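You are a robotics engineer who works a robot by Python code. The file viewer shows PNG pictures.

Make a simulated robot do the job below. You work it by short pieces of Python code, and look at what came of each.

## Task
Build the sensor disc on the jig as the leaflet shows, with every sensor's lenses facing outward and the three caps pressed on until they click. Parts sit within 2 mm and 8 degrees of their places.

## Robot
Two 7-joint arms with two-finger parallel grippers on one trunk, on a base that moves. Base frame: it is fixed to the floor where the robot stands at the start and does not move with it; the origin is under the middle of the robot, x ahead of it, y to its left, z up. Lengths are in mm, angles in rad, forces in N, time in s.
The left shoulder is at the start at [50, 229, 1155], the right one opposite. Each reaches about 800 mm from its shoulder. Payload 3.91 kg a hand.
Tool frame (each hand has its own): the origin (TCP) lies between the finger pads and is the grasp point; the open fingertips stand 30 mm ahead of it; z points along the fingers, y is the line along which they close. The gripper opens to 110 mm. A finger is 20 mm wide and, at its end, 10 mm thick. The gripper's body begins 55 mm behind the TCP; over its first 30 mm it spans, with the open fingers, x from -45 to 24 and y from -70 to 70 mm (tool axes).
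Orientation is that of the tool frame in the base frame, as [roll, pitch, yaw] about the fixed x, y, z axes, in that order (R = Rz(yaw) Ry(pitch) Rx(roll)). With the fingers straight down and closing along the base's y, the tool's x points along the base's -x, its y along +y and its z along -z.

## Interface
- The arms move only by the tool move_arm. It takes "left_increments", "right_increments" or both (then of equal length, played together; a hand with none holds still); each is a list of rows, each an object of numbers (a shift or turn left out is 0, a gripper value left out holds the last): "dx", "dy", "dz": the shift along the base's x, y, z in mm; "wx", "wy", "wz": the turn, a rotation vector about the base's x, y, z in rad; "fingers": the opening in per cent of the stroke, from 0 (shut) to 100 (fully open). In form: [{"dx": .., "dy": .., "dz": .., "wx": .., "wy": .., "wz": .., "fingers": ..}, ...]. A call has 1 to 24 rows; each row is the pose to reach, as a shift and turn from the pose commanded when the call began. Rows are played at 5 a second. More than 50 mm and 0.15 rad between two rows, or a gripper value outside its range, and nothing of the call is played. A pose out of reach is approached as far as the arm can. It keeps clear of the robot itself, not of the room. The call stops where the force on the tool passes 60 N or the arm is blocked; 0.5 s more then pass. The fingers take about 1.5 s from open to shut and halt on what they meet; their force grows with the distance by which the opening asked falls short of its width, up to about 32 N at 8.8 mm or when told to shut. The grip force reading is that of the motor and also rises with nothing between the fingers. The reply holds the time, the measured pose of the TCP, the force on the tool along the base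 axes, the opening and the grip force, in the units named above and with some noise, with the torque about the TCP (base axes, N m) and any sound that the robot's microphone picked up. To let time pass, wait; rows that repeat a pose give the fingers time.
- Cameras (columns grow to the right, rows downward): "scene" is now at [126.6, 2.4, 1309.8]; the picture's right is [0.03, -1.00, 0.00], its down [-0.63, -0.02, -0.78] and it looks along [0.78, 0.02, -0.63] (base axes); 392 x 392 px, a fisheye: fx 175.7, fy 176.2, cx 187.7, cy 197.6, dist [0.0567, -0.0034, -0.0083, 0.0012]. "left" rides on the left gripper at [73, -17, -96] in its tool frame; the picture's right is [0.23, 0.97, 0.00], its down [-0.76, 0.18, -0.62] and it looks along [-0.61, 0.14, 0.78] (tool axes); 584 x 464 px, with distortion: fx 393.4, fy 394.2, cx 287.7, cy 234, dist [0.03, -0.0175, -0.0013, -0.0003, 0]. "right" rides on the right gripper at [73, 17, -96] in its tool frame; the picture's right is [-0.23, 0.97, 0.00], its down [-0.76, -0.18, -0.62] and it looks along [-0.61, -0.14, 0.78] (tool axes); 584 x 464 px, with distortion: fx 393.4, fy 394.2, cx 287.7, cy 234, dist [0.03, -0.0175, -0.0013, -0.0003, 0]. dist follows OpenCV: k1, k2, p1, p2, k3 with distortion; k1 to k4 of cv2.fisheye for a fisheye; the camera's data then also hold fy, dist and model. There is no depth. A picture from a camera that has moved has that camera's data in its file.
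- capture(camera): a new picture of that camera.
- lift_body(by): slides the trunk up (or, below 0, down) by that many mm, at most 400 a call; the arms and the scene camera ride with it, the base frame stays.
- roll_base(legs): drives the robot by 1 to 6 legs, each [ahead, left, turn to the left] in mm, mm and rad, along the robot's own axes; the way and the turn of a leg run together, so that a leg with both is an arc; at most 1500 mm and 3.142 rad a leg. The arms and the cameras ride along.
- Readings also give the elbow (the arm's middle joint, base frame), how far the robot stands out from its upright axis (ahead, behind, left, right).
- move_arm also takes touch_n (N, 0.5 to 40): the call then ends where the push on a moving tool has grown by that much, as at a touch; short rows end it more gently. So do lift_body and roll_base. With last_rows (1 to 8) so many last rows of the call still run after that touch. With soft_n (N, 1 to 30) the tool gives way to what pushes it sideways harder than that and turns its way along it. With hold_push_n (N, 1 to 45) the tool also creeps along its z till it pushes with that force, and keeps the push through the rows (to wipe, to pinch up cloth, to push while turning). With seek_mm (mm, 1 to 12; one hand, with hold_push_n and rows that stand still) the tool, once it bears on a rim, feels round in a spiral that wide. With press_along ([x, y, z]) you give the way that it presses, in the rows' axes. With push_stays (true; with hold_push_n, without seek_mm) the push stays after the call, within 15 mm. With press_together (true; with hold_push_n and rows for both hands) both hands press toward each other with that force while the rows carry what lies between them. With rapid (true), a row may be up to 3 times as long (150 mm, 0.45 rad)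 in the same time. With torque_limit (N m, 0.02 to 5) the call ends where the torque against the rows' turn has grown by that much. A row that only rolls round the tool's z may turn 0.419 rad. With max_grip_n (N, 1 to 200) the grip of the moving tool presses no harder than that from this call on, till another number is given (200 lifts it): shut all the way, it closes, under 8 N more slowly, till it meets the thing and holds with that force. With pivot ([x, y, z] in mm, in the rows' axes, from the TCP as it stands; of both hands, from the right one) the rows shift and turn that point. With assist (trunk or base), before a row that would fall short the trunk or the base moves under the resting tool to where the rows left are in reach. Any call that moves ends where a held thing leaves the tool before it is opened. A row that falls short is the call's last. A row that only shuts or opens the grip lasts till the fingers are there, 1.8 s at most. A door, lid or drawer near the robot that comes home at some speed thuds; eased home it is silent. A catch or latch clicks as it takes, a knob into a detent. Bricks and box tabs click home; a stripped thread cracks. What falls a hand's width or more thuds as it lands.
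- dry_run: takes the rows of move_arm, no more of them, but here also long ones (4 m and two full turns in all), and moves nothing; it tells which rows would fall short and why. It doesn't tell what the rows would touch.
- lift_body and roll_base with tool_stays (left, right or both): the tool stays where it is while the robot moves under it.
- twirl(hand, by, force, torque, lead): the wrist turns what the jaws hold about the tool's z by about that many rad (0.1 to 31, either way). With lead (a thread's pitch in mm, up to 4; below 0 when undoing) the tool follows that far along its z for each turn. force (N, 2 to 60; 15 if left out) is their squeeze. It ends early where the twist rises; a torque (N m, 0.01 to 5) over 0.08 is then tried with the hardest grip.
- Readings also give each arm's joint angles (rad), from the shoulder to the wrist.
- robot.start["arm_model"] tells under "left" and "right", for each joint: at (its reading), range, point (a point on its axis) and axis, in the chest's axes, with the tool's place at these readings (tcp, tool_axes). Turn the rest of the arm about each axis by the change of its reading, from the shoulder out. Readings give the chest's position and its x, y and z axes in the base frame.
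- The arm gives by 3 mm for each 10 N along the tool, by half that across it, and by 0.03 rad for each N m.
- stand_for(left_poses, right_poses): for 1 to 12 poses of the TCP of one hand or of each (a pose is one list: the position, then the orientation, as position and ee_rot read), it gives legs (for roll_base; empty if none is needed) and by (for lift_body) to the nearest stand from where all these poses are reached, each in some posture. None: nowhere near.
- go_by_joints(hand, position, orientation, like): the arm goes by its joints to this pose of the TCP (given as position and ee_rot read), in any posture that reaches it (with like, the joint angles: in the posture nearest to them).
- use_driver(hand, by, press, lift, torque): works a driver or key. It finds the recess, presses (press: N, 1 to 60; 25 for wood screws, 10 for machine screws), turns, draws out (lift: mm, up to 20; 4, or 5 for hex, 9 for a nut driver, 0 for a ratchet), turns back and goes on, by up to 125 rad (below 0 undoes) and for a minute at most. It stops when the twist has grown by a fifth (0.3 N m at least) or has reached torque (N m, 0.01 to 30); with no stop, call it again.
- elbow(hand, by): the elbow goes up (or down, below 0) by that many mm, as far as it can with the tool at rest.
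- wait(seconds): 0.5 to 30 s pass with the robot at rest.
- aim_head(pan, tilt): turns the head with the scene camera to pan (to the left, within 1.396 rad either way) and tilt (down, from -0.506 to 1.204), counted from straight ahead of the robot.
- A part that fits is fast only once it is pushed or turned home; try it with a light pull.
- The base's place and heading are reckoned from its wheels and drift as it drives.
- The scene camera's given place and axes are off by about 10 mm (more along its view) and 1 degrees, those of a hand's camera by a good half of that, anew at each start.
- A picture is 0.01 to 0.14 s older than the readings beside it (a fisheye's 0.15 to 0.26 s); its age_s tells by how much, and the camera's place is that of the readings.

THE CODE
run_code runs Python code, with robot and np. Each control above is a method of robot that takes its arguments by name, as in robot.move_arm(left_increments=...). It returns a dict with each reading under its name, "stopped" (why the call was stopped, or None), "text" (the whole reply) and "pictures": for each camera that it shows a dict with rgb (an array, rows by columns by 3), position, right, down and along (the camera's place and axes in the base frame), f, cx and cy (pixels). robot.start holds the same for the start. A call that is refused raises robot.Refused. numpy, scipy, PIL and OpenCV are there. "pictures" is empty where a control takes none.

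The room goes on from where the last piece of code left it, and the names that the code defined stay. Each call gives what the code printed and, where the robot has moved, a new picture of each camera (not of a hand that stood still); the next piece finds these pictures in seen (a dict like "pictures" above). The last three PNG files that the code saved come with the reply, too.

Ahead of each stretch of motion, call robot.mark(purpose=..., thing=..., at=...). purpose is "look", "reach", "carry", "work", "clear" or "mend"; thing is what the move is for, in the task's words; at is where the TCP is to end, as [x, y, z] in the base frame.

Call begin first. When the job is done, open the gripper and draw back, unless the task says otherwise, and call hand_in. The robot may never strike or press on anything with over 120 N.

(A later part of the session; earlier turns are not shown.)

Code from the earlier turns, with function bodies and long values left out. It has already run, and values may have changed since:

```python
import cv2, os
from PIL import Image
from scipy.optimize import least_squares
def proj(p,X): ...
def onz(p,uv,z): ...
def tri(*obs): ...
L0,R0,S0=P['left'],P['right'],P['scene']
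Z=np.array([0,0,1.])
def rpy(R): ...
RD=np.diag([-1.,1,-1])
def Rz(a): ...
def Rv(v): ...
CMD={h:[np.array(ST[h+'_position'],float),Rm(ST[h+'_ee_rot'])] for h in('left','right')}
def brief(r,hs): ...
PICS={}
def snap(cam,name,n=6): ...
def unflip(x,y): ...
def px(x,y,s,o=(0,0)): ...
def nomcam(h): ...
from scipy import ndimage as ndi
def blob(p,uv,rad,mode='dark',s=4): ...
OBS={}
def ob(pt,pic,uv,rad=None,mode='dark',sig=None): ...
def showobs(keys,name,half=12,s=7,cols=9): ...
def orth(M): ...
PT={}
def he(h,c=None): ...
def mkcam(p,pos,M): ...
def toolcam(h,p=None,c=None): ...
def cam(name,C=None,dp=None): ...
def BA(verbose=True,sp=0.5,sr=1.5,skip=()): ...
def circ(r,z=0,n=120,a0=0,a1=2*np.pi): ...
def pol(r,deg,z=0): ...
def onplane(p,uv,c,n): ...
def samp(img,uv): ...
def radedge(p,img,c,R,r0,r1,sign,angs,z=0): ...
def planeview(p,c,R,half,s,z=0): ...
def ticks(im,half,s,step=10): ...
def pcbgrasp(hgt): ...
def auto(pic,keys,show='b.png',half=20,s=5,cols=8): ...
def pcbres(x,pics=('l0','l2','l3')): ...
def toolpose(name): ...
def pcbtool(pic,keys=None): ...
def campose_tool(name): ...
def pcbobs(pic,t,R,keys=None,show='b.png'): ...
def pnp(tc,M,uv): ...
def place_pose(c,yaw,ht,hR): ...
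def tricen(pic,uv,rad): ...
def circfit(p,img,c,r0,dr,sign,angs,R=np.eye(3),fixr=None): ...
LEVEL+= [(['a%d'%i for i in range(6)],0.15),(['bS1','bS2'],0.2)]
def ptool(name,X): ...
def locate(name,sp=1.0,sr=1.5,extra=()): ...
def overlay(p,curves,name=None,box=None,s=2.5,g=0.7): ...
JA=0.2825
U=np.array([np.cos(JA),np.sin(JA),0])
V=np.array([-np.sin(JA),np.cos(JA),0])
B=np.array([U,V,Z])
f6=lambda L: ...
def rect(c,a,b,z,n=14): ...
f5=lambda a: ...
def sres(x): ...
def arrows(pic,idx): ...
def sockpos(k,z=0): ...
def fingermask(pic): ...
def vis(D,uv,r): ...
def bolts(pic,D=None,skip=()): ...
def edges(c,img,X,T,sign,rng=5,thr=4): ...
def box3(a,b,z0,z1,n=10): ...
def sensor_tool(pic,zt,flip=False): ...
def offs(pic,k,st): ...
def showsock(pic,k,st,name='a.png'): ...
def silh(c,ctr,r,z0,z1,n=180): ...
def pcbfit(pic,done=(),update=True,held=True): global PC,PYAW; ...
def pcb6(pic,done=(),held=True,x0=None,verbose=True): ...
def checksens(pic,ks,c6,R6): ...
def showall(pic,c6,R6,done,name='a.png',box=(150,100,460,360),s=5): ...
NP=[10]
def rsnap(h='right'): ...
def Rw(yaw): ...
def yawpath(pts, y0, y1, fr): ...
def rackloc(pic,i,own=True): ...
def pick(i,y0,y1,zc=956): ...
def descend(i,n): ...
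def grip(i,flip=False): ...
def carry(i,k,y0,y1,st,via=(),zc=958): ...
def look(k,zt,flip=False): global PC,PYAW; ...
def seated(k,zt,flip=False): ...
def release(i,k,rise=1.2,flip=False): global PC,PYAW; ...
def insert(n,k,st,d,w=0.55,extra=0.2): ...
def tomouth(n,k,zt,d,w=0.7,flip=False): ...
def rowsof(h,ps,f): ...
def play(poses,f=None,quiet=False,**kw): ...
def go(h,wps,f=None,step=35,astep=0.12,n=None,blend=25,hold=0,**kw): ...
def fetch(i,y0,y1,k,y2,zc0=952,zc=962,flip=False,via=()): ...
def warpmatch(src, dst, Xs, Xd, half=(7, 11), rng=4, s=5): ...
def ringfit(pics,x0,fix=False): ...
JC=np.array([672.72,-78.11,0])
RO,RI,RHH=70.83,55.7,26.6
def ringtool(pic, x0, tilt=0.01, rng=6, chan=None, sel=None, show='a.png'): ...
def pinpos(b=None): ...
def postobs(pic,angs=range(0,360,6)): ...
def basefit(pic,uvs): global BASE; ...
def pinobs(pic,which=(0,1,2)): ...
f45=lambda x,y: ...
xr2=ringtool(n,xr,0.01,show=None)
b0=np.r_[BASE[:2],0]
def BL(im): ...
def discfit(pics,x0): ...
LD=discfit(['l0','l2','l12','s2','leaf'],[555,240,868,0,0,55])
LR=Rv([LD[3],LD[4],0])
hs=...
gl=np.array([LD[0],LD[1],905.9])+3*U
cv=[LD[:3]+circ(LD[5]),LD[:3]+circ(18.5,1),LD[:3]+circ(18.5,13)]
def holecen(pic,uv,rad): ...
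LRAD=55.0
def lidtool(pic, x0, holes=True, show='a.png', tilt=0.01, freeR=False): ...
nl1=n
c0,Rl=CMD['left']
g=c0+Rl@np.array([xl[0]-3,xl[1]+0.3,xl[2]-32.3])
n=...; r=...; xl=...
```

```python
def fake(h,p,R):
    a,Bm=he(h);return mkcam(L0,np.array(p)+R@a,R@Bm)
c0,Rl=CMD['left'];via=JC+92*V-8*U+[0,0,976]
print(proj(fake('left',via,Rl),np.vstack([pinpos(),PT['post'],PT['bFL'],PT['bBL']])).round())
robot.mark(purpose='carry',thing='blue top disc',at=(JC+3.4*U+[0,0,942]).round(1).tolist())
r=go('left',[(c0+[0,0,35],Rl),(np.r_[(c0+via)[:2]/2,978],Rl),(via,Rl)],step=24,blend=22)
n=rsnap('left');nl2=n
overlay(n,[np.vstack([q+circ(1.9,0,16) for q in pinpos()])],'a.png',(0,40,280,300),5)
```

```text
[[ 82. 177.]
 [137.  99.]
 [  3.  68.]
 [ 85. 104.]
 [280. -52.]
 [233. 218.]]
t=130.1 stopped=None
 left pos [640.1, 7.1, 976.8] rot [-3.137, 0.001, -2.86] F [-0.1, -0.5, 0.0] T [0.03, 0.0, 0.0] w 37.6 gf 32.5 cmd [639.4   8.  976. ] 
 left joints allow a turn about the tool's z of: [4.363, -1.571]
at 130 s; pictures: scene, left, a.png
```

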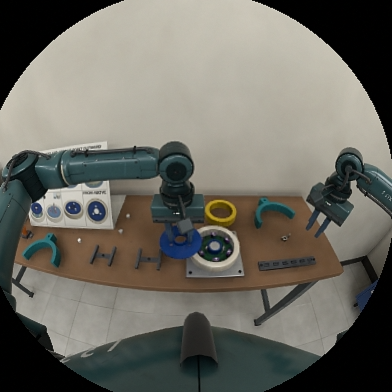

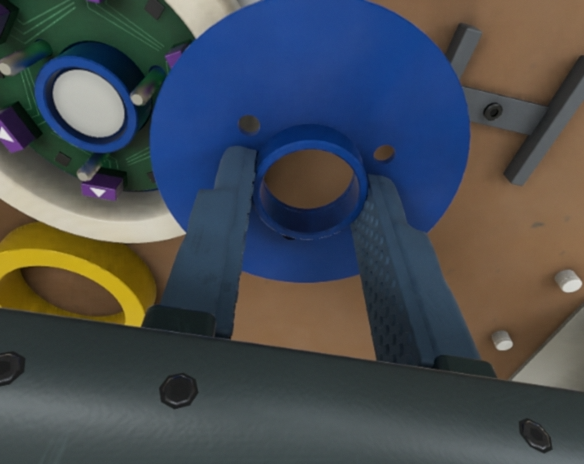

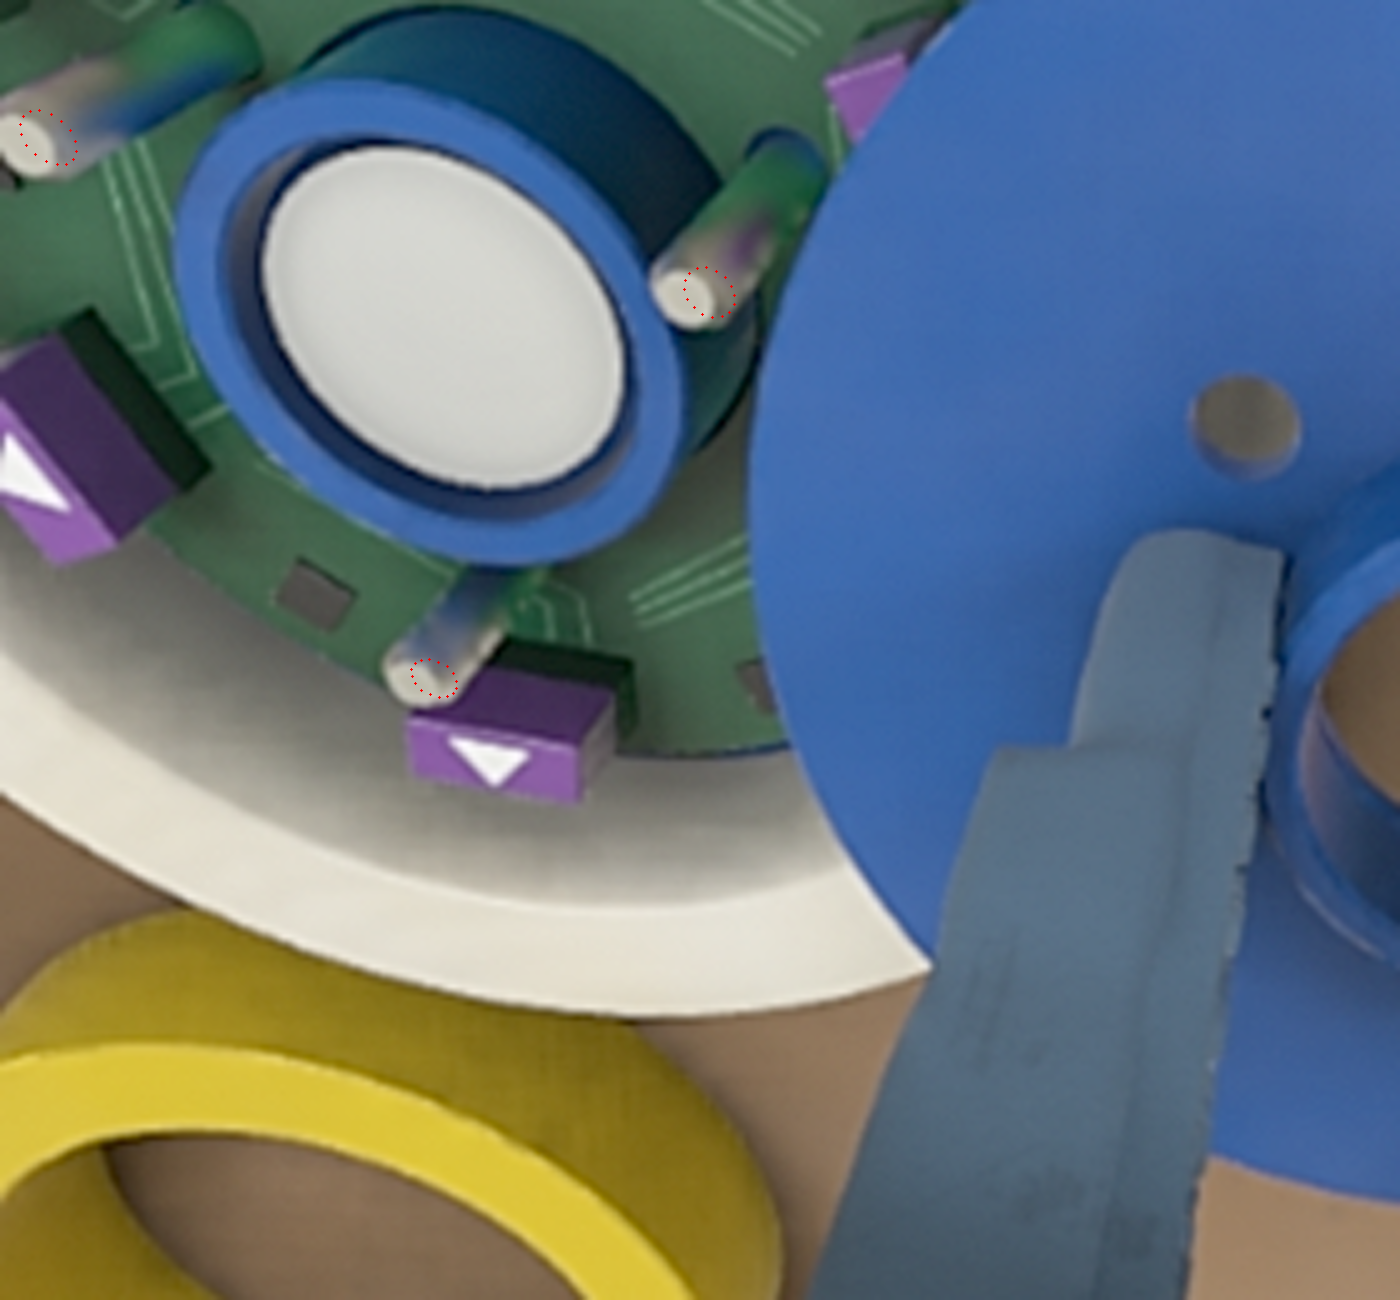

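```python
f5=lambda x,y:px(x,y,5,(0,40))
for k in('pinB','pinL','pinR'): OBS.pop((k,'l9'),None)
for pic,uvs in (('l145',[px(1060,612,2.5),px(1315,449,2.5),px(1038,387,2.5)]),('l146',[f45(623,1091),f45(1182,783),f45(593,659)]),(nl2,[f5(419,686),f5(690,297),f5(25,143)])):
    for k,u in zip(('qB','qL','qR'),uvs): ob(k,pic,u,sig=.35)
postobs(nl2);ob('spot',nl2,(537.5,224.5));ob('cap2',nl2,blob(nl2,(571,284),8,'light'),sig=1.0)
ob('cap1',nl2,(504,344),sig=1.0)
LEVEL+=[(['qB','qL','qR'],0.1)]
keep={'l0','l2','l3','l4','l6','l7','l8','l9','l11','leaf','r0','r1','r2','r3','s1','s2','l145','l146',nl1,nl2,'r6','r14','r20','r26','r33'}
for k in [k for k in OBS if k[0]=='leaf']: OBS.pop(k)
allp={b for a,b in OBS};BA(sp=0.9,verbose=False,skip=allp-keep)
for k in('bFL','bFR','bBL','bBR','post','pinB','pinL','pinR','qB','qL','qR','cap1','cap2','cap3','spot'): print(k,PT[k])
for ks in(('pinB','pinL','pinR'),('qB','qL','qR')):
    q=np.array([PT[k] for k in ks]);c=q.mean(0);a=np.arctan2((q-c)[:,1],(q-c)[:,0])-np.radians([0,120,-120]);print(c,a.round(3).tolist(),np.linalg.norm(q-c,axis=1))
BASE=np.r_[c[:2],a.mean()];ZPIN=c[2];JC=np.r_[np.mean([PT[k] for k in('bFL','bFR','bBL','bBR')],0)[:2],0];print(JC,toolpose(nl2)[0]-CMD['left'][0])
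xl=lidtool(nl2,xl,tilt=0.005,show=None)
showobs([k for k in OBS if k[1] in(nl1,nl2)],'a.png',16,6,8)
```

```text
post [673.69 -78.17 903.78] 14.32 0.014
chi2 104.74488905812794 dof 266
left [-4.8  -3.65  4.28 -4.98 -9.56 -1.3 ] +- [0.22 0.37 0.51 1.42 1.32 1.01]
right [  2.21  -2.21   9.56   5.75  -3.56 -21.53] +- [0.18 0.36 0.51 1.33 1.18 1.03]
scene [-1.15 -3.25 -4.22 -8.02 -3.66 12.21] +- [3.5  4.1  2.04 6.6  5.39 4.  ]
base [-6.05  3.39 -1.66] +- [0.86 1.2  1.6 ]
tool [  9.69  29.86   0.55  23.13  25.12 -63.88] +- [0.07 0.48 0.12 0.38 0.21 0.57]
bFL [588.54 -31.67 872.33]
bFR [ 626.41 -162.3   872.35]
bBL [719.12   6.2  872.33]
bBR [ 757.09 -124.37  872.33]
post [672.88 -78.05 903.31]
pinB [698.99 -70.42 916.95]
pinL [653.3  -59.27 916.97]
pinR [ 666.52 -104.35  916.97]
qB [698.72 -69.97 917.07]
qL [653.12 -58.49 917.11]
qR [ 665.79 -103.64  917.13]
cap1 [731.32 251.65 868.97]
cap2 [658.97 237.94 868.98]
cap3 [566.91 362.93 868.96]
spot [636.97 184.11 858.55]
[672.94 -78.01 916.96] [0.283, 0.285, 0.285] [27.14 27.15 27.1 ]
[672.54 -77.37 917.1 ] [0.276, 0.276, 0.272] [27.2  27.08 27.13]
[672.79 -78.03   0.  ] [ 0.11 -0.87  0.26]
lid in tool [ 3.43  0.09 32.09] tilt,yaw mrad [2.27 4.4  5.12] R 55.0 n 118 med 0.1 holes [ 0.21  0.17 -0.09  1.01]
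at 130 s; pictures: a.png
```

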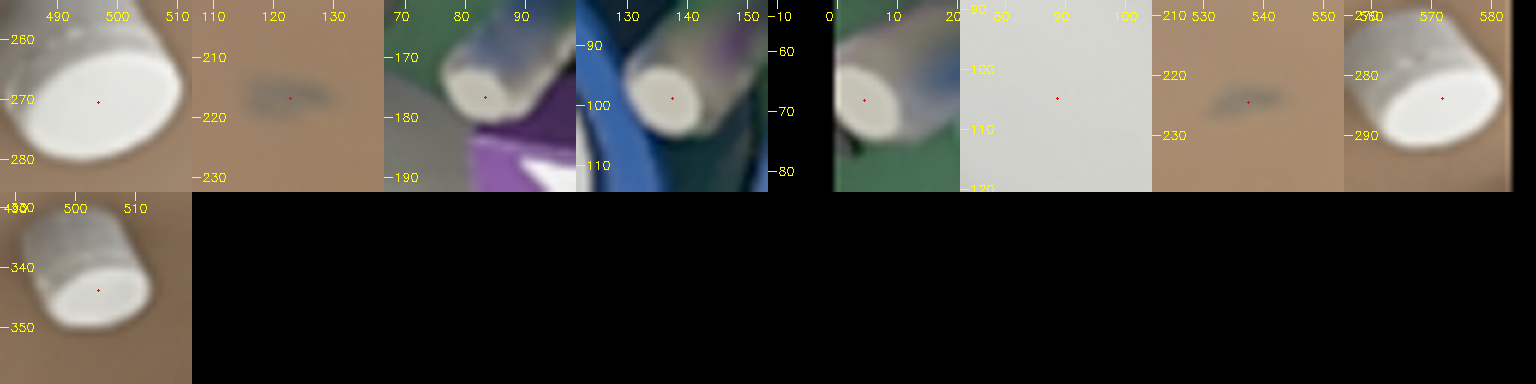

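```python
xl[3:6]=[0.002,0.003,0.003];QL=Rv([xl[3],xl[4],0])@RD@Rz(xl[5])
LOFF=np.array([0.1,-0.3,0.3])
pl,Rl=place_pose([BASE[0],BASE[1],923.5],BASE[2],xl[:3],QL);pl=pl-LOFF;print(pl,rpy(Rl))
r=go('left',[(pl+[0,0,12]+8*V,Rl),(pl,Rl)],step=16,blend=10,hold=1)
n=rsnap('left');bolts(n);locate(n)
def lidoff(n):
    t,R=toolpose(n);H=np.array([t+R@(xl[:3]+QL@pol(27.1,a)) for a in(0,120,240)]);d=pinpos()-H;print('pins-holes',d,'err',t-CMD['left'][0]);return d.mean(0)
lidtool(n,xl,holes=False,tilt=0.005,show=None);d=lidoff(n)
b0=np.r_[BASE[:2],0]
overlay(n,[np.vstack([q+circ(1.9,0,16) for q in pinpos()]),PT['post']+circ(14.25),b0+circ(55.7,909),b0+circ(70.8,909)],'a.png',(70,0,560,340),3.2)
```

```text
[675.69 -76.32 955.3 ] [ 3.14  0.   -2.87]
t=132.3 stopped=None
 left pos [676.2, -75.8, 956.6] rot [-3.14, 0.0, -2.868] F [0.4, 0.1, 0.7] T [-0.03, -0.03, -0.02] w 37.6 gf 31.9 cmd [675.7 -76.3 955.3] 
 left joints allow a turn about the tool's z of: [4.363, -1.571]
Traceback (most recent call last):
  File "code69", line 6, in <module>
    n=rsnap('left');bolts(n);locate(n)
                             ~~~~~~^^^
  File "code26", line 6, in locate
    s=least_squares(lambda x:np.r_[((proj(cam(name,None,x),Xs)-uv)/sg).ravel(),x/[sp,sp,sp,sr,sr,sr]],np.zeros(6),loss='soft_l1',f_scale=2);DP[name]=s.x
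  File "code26", line 6, in <lambda>
    s=least_squares(lambda x:np.r_[((proj(cam(name,None,x),Xs)-uv)/sg).ravel(),x/[sp,sp,sp,sr,sr,sr]],np.zeros(6),loss='soft_l1',f_scale=2);DP[name]=s.x
                                     ~~~~~~~~~~~~~~~~~~~~~~~~~^~~
ValueError: operands could not be broadcast together with shapes (0,2) (0,)
at 132 s; pictures: scene, left
```

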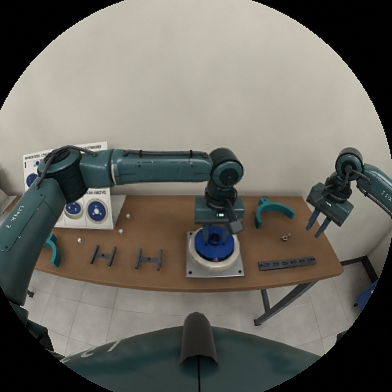

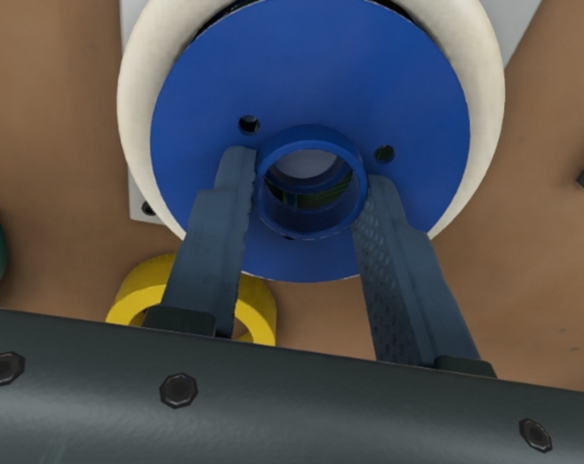

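```python
n='l%d'%(NP[0]+100)
def lidoff(n):
    t,R=toolpose(n);H=np.array([t+R@(xl[:3]+QL@pol(27.1,a)) for a in(0,120,240)]);d=pinpos()-H;print('pins-holes',d,'err',t-CMD['left'][0]);return d.mean(0)
def ringouter(pic,zr=908.9,show=False):
    c=cam(pic);D=fingermask(pic);im=c['rgb'].astype(float);W=im[...,1];o=circ(1,0,180);T=np.cross(Z,o);x=np.r_[BASE[:2],zr]
    def cv_(y):
        face=(((c['position']-x)[:2]-o[:,:2]*RO)*o[:,:2]).sum(1);return y+o*RO-Z*np.where(face>0,RHH,0)[:,None],np.abs(face)>9
    for it in range(3):
        X,good=cv_(x);e,nn,ok=edges(c,W,X,T,0,6 if it==0 else 3,10);ok&=vis(D,e,4)&good&(samp(im[...,0]-im[...,2],proj(c,X+o*2))>30)&(samp(W,proj(c,X-o*2))>150)
        s=least_squares(lambda y:((proj(c,cv_(y)[0])-e)*nn).sum(1)[ok],x,loss='cauchy',f_scale=0.5);x=s.x
    print('ring',x,'n',ok.sum(),'med',np.median(np.abs(s.fun)).round(2));return x
postobs(n,range(-70,70,4));ob('bBR',n,(147.5,207.5),sig=1.0);locate(n);xr_=ringouter(n);d=lidoff(n)
lidtool(n,xl,holes=False,tilt=0.005,show=None)
b0=np.r_[BASE[:2],0]
overlay(n,[np.vstack([q+circ(1.9,0,16) for q in pinpos()]),PT['post']+circ(14.25),b0+circ(20,906.2)],'a.png',(225,100,410,250),8,0.5)
```

```text
post [673.19 -77.91 903.31] 14.2 0.054
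l153 dp [ 0.07  0.12 -0.91  0.23  0.04  0.5 ] res {'post': [-0.1, -0.0], 'bBR': [1.7, 0.4]}
ring [672.3  -76.46 908.42] n 50 med 0.09
pins-holes [[-0.35 -0.85 -6.42]
 [-0.41 -0.72 -6.46]
 [-0.5  -0.84 -6.62]] err [0.58 0.64 0.39]
lid in tool [ 3.39  0.16 32.35] tilt,yaw mrad [2.4  0.11 3.  ] R 55.0 n 119 med 0.18 holes
at 132 s; pictures: a.png
```

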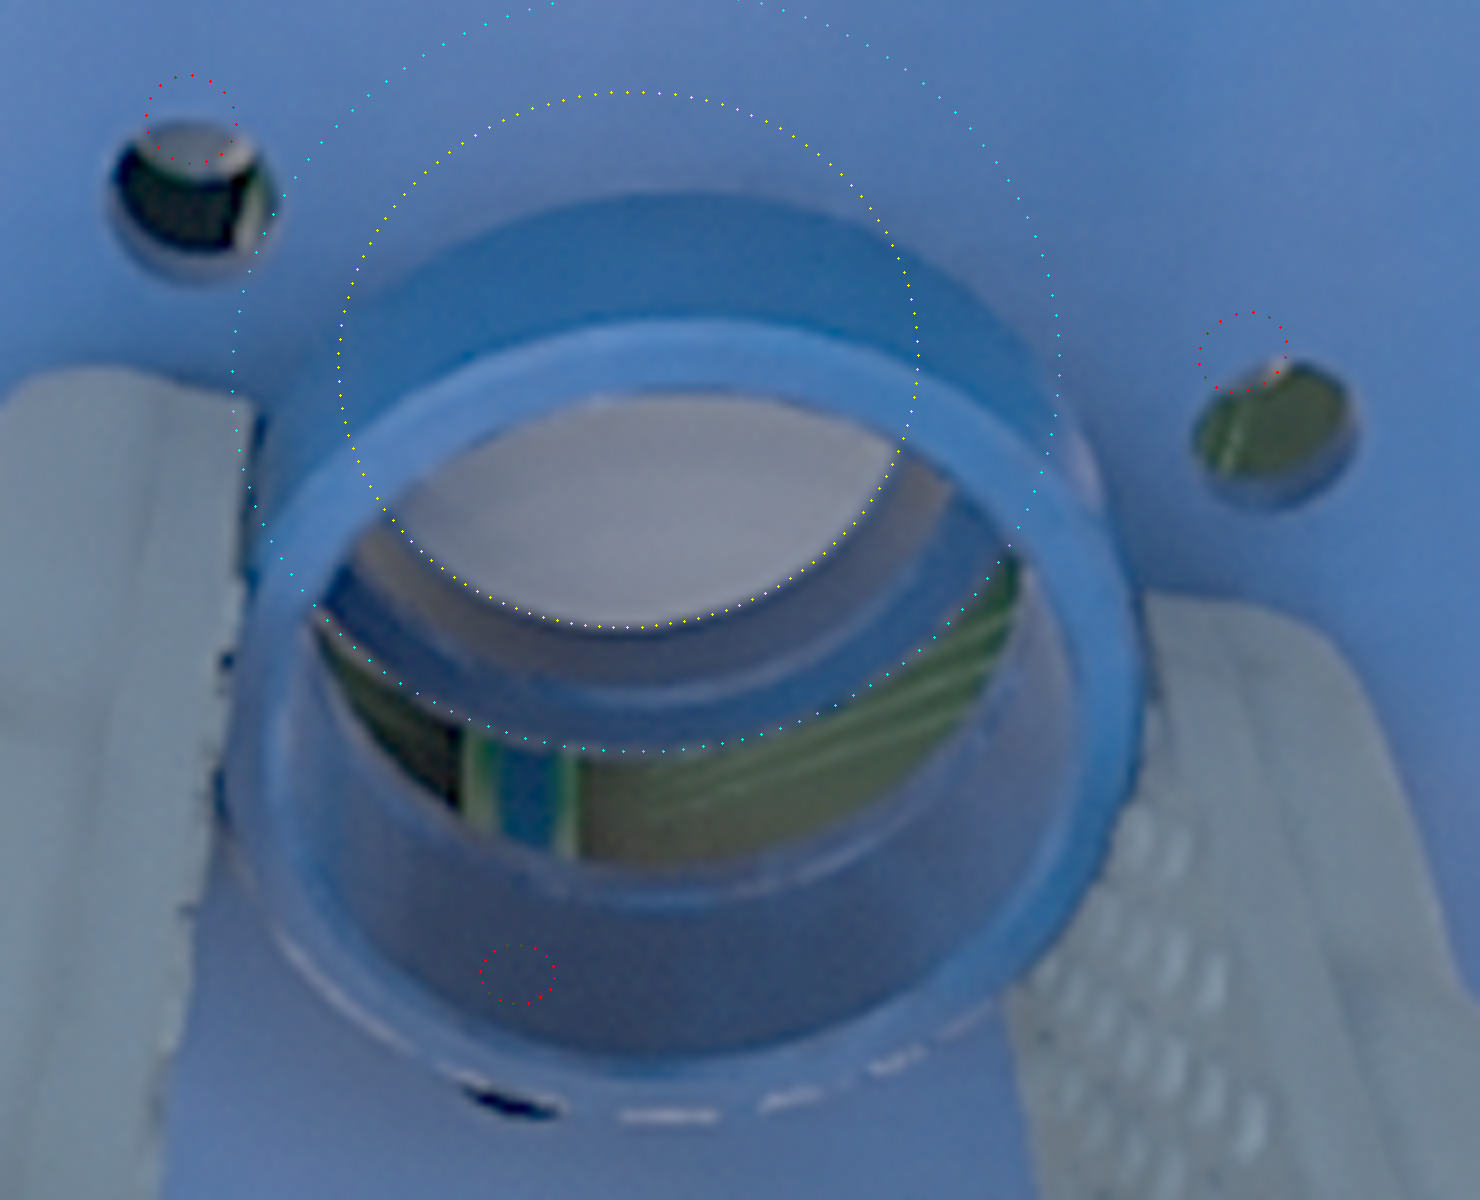

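```python
c0,Rl=CMD['left'];c1=c0+[-0.35,-0.55,0]
r=play({'left':[(c1-[0,0,z],Rl) for z in(0.8,1.8,3,4.5,6,7.5)]},touch_n=5)
n=rsnap('left');postobs(n,range(-80,80,4));locate(n);xr_=ringouter(n);d=lidoff(n);lidtool(n,xl,holes=False,tilt=0.02,show=None)
overlay(n,[np.vstack([q+circ(1.9,0,16) for q in pinpos()]),PT['post']+circ(14.25),b0+circ(20,906.2)],'a.png',(225,100,410,250),8,0.5)
```

```text
t=133.8 stopped=None
 left pos [675.3, -75.3, 948.9] rot [-3.138, 0.0, -2.868] F [0.8, -0.8, -0.4] T [0.02, -0.04, 0.0] w 37.6 gf 31.5 cmd [675.3 -76.9 947.8] 
 left joints allow a turn about the tool's z of: [4.363, -1.571]
post [672.21 -77.7  903.31] 14.04 0.063
l154 dp [ 0.6  -0.38  0.15 -0.04 -0.06  0.01] res {'post': [-0.0, 0.0]}
ring [672.28 -76.53 908.41] n 74 med 0.1
pins-holes [[-0.   -0.77  0.22]
 [-0.06 -0.66  0.23]
 [-0.13 -0.77 -0.03]] err [0.55 1.19 1.25]
lid in tool [ 3.43  0.15 32.37] tilt,yaw mrad [3.12 2.35 3.  ] R 55.0 n 119 med 0.11 holes
at 134 s; pictures: scene, left, a.png
```

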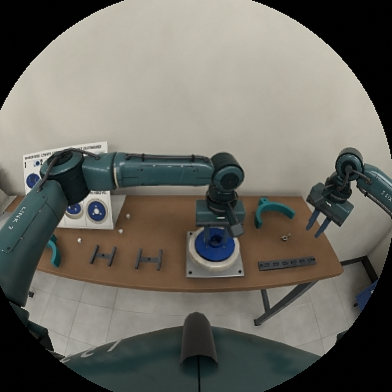

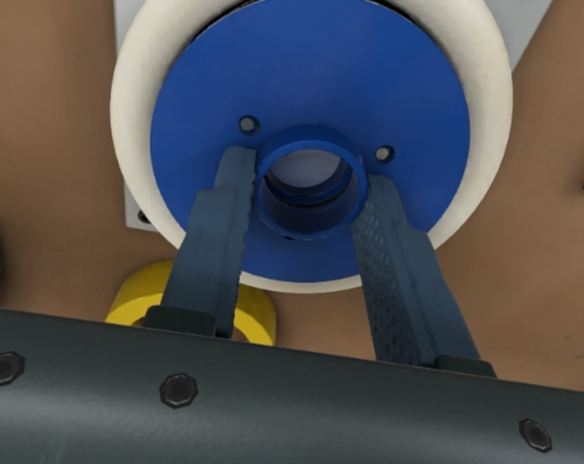

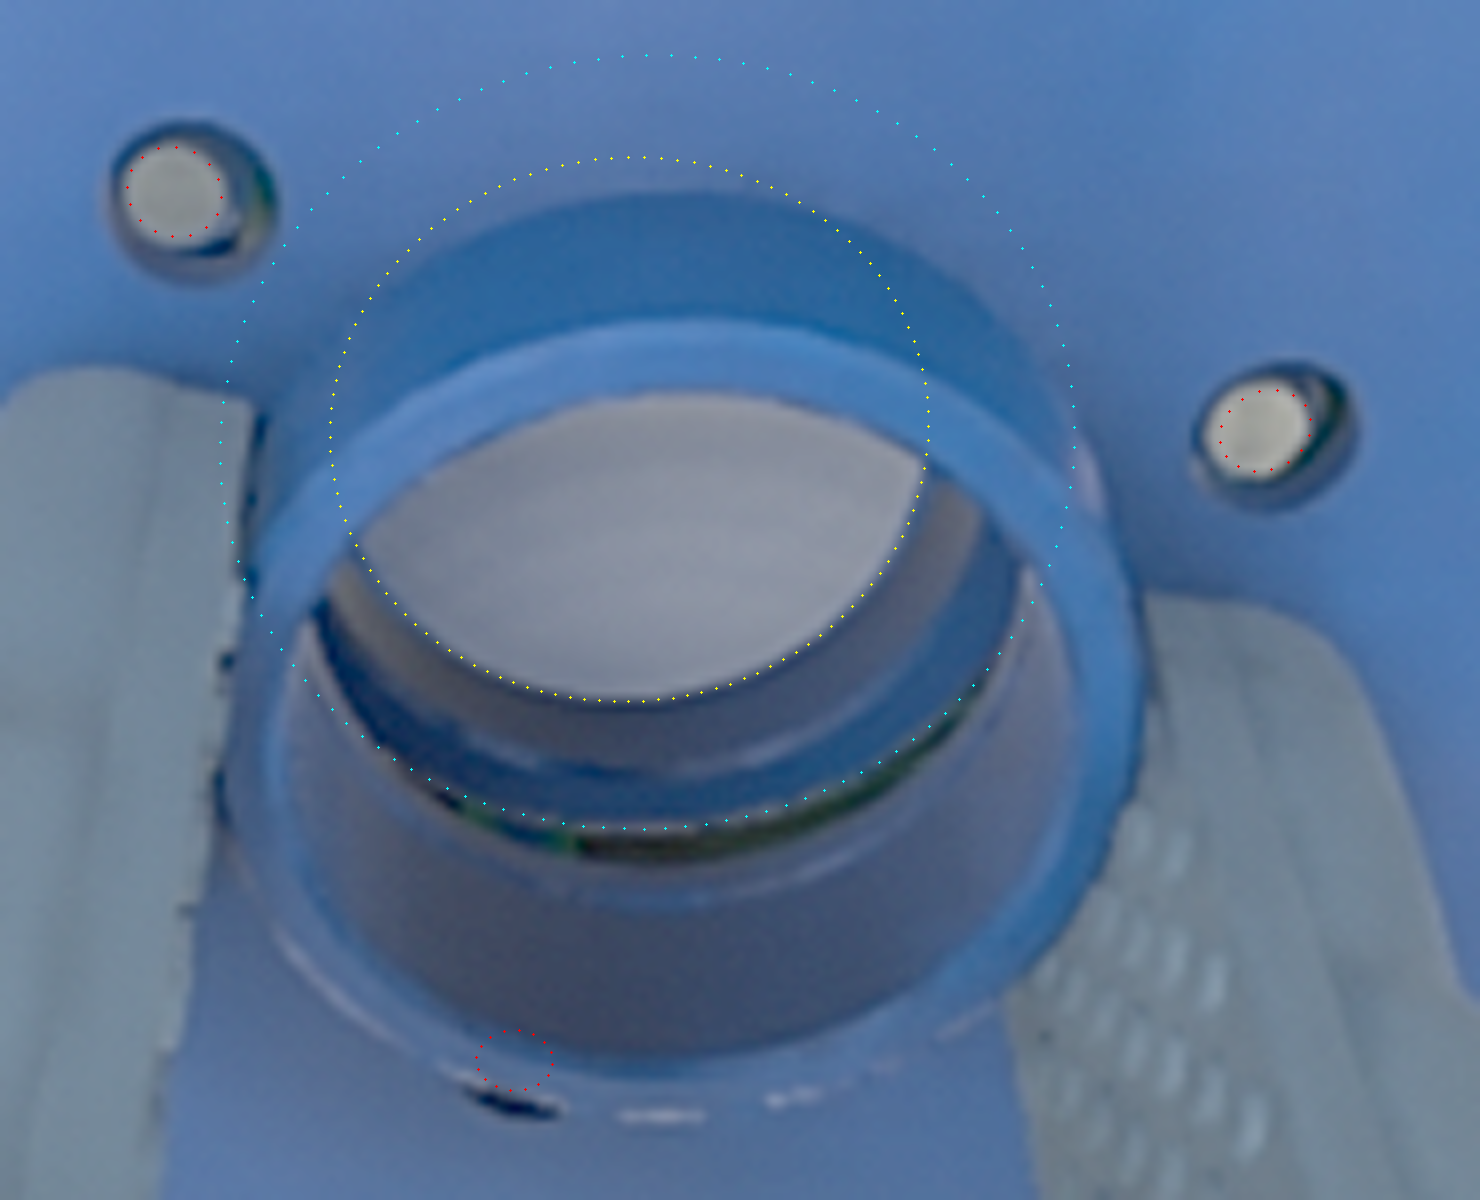

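```python
c0,Rl=CMD['left'];c1=c0+[0,-0.1,0]
r=play({'left':[(c1-[0,0,z],Rl) for z in(1.2,2.6,4,5.4,6.8,8.2,9.6,11,12.4)]},touch_n=7)
n=rsnap('left');postobs(n,range(-80,80,4));locate(n);xr_=ringouter(n);d=lidoff(n);lidtool(n,xl,holes=False,tilt=0.02,show=None)
overlay(n,[np.vstack([q+circ(1.9,0,16) for q in pinpos()]),PT['post']+circ(14.25)],'a.png',(90,0,540,320),3.4,0.6)
```

```text
t=136.0 stopped=stopped in row 8 (left hand): the force on the tool changed by as much as was asked; the commanded pose now lies on the row's line, as far along as the tool got
 left pos [676.2, -77.0, 942.0] rot [3.141, 0.002, -2.868] F [-0.7, 0.7, -0.2] T [0.02, 0.02, 0.05] w 37.6 gf 31.7 cmd [675.3 -77.  942. ] 
 left joints allow a turn about the tool's z of: [4.363, -1.571] | stopped in row 8 (left hand): the force on the tool changed by as much as was asked; the commanded pose now lies on the row's line, as far along as the tool got
post [673.41 -78.49 903.31] 14.01 0.046
l155 dp [-0.49  0.46 -0.09  0.04  0.04 -0.  ] res {'post': [0.0, -0.0]}
ring [671.88 -76.7  909.1 ] n 79 med 0.1
pins-holes [[ 0.16 -0.06  7.31]
 [ 0.1   0.05  7.3 ]
 [ 0.03 -0.06  7.24]] err [ 0.37  0.43 -0.09]
lid in tool [ 3.42  0.15 32.23] tilt,yaw mrad [1.32 2.26 3.  ] R 55.0 n 119 med 0.1 holes
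at 136 s; pictures: scene, left, a.png
```

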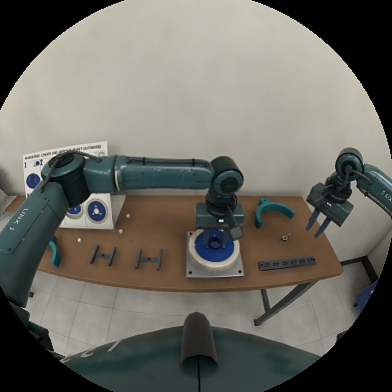

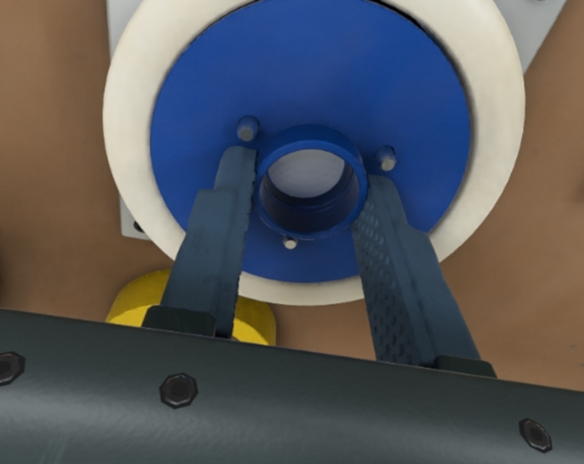

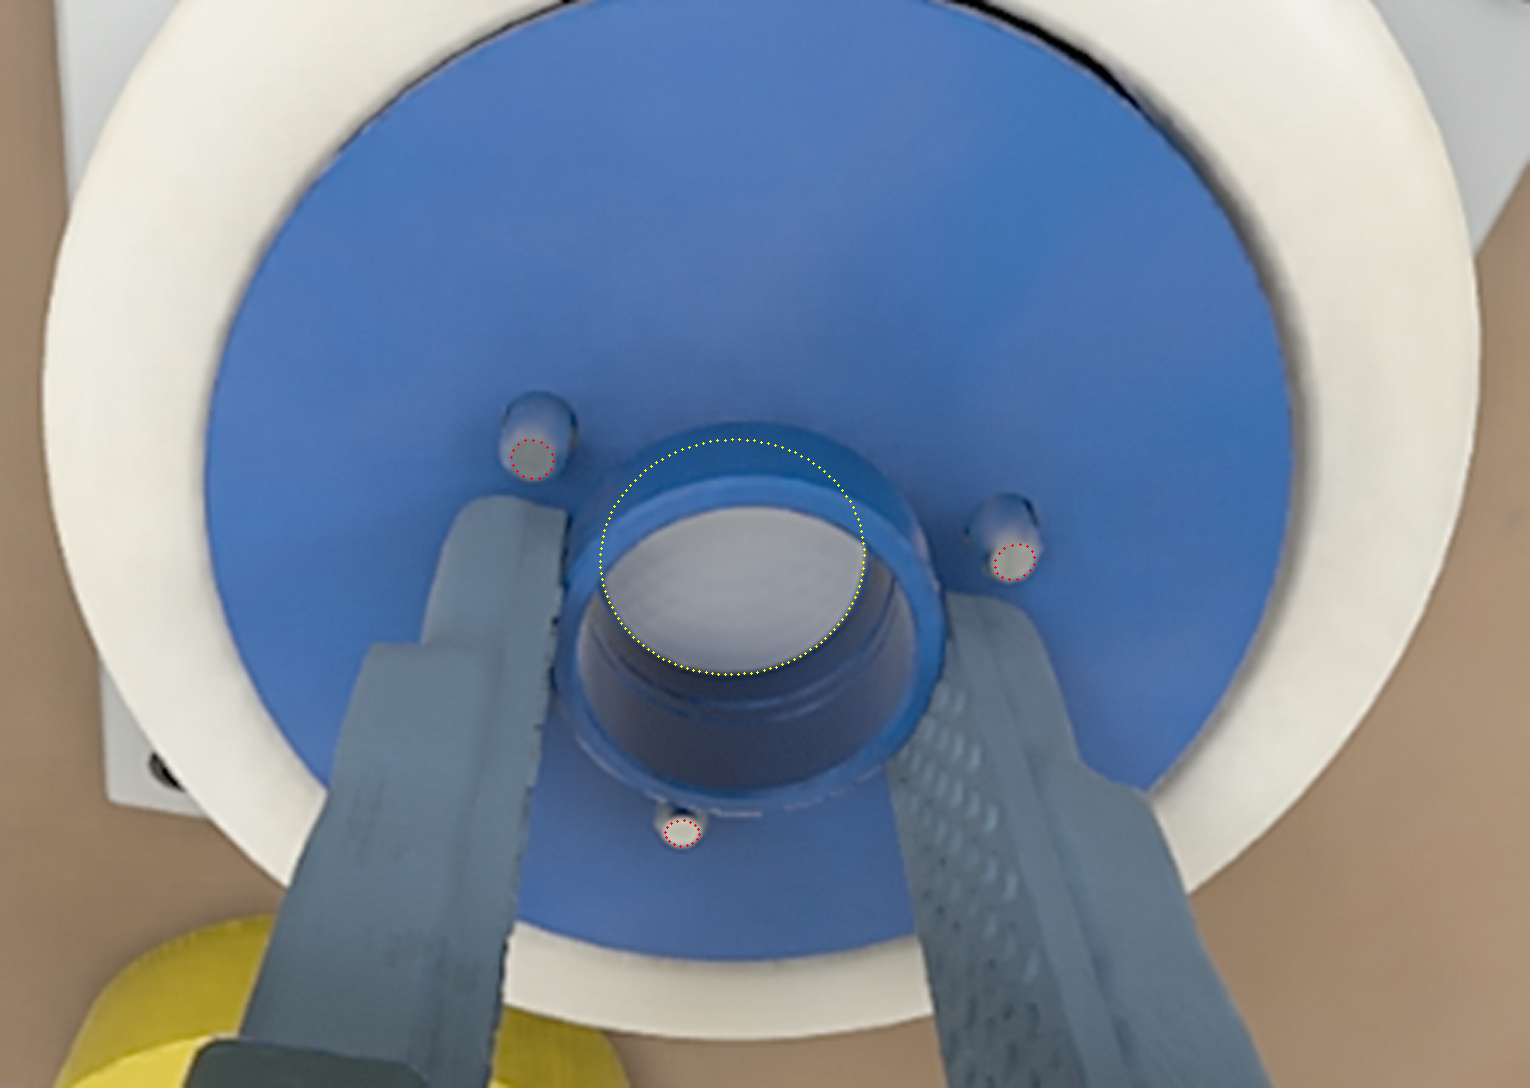

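```python
print(tri((cam('leaf'),unflip(1295,271)),(cam('l1'),(146.5,291.5)),(cam('s1'),(114.5,127.5)),(cam('s3'),(106.5,141.5))))
print(tri((cam('leaf'),unflip(316,112)),(cam('l1'),(423,343))))
print(tri((cam('leaf'),unflip(1088,1156)),(cam('l12'),(437,157)),(cam(nl1),px(648,772,2.5)),(cam('l2'),px(1078,785,2.5))))
LTR=tri((cam('leaf'),unflip(1295,271)),(cam('l1'),(146.5,291.5)),(cam('s1'),(114.5,127.5)),(cam('s3'),(106.5,141.5)))[0]
LTL=tri((cam('leaf'),unflip(316,112)),(cam('l1'),(423,343)))[0]
LBR=tri((cam('leaf'),unflip(1088,1156)),(cam('l12'),(437,157)),(cam(nl1),px(648,772,2.5)),(cam('l2'),px(1078,785,2.5)))[0]
for k,q in(('TR',LTR),('TL',LTL),('BR',LBR),('cap1',PT['cap1']),('cap2',PT['cap2']),('cap3',PT['cap3'])): print(k,(q-JC)@B.T)
print((onz(cam('l12'),[(354,333),(433,158)],858.6)-JC)@B.T)
overlay('s4',[np.linspace(LBR,LTR,20),np.linspace(LTL,LTR,20)],'a.png',(50,125,210,260),8);overlay('l12',[np.linspace(LBR,LTR,20)]+[PT[k]+np.vstack([circ(6.3,0,30),circ(6.3,-10.4,30)]) for k in('cap1','cap2')],'b.png',(300,100,584,380),4.5)
overlay('s0',[],'c.png',(80,20,380,225),5)
```

```text
(array([ 795.15,  317.25, 1124.  ]), [array([ 0.3, -0.1]), array([ 1.2, -1.1]), array([0.5, 0. ]), array([-0.3, -0.5])])
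(array([ 664.25,  712.72, 1124.18]), [array([-0.,  0.]), array([ 0., -0.])])
(array([660.32, 271.43, 863.62]), [array([0.3, 0.5]), array([ 0.4, -0.1]), array([-0.6, -0.1]), array([-0.3, -0.3])])
TR [ 227.7  345.5 1124. ]
TL [ 212.23  761.79 1124.18]
BR [ 85.44 339.08 863.62]
cap1 [148.11 300.3  868.97]
cap2 [ 74.81 307.3  868.98]
cap3 [ 21.24 452.99 868.96]
[[280.85 349.26 858.6 ]
 [ 88.98 339.21 858.6 ]]
at 136 s; pictures: a.png, b.png, c.png
```

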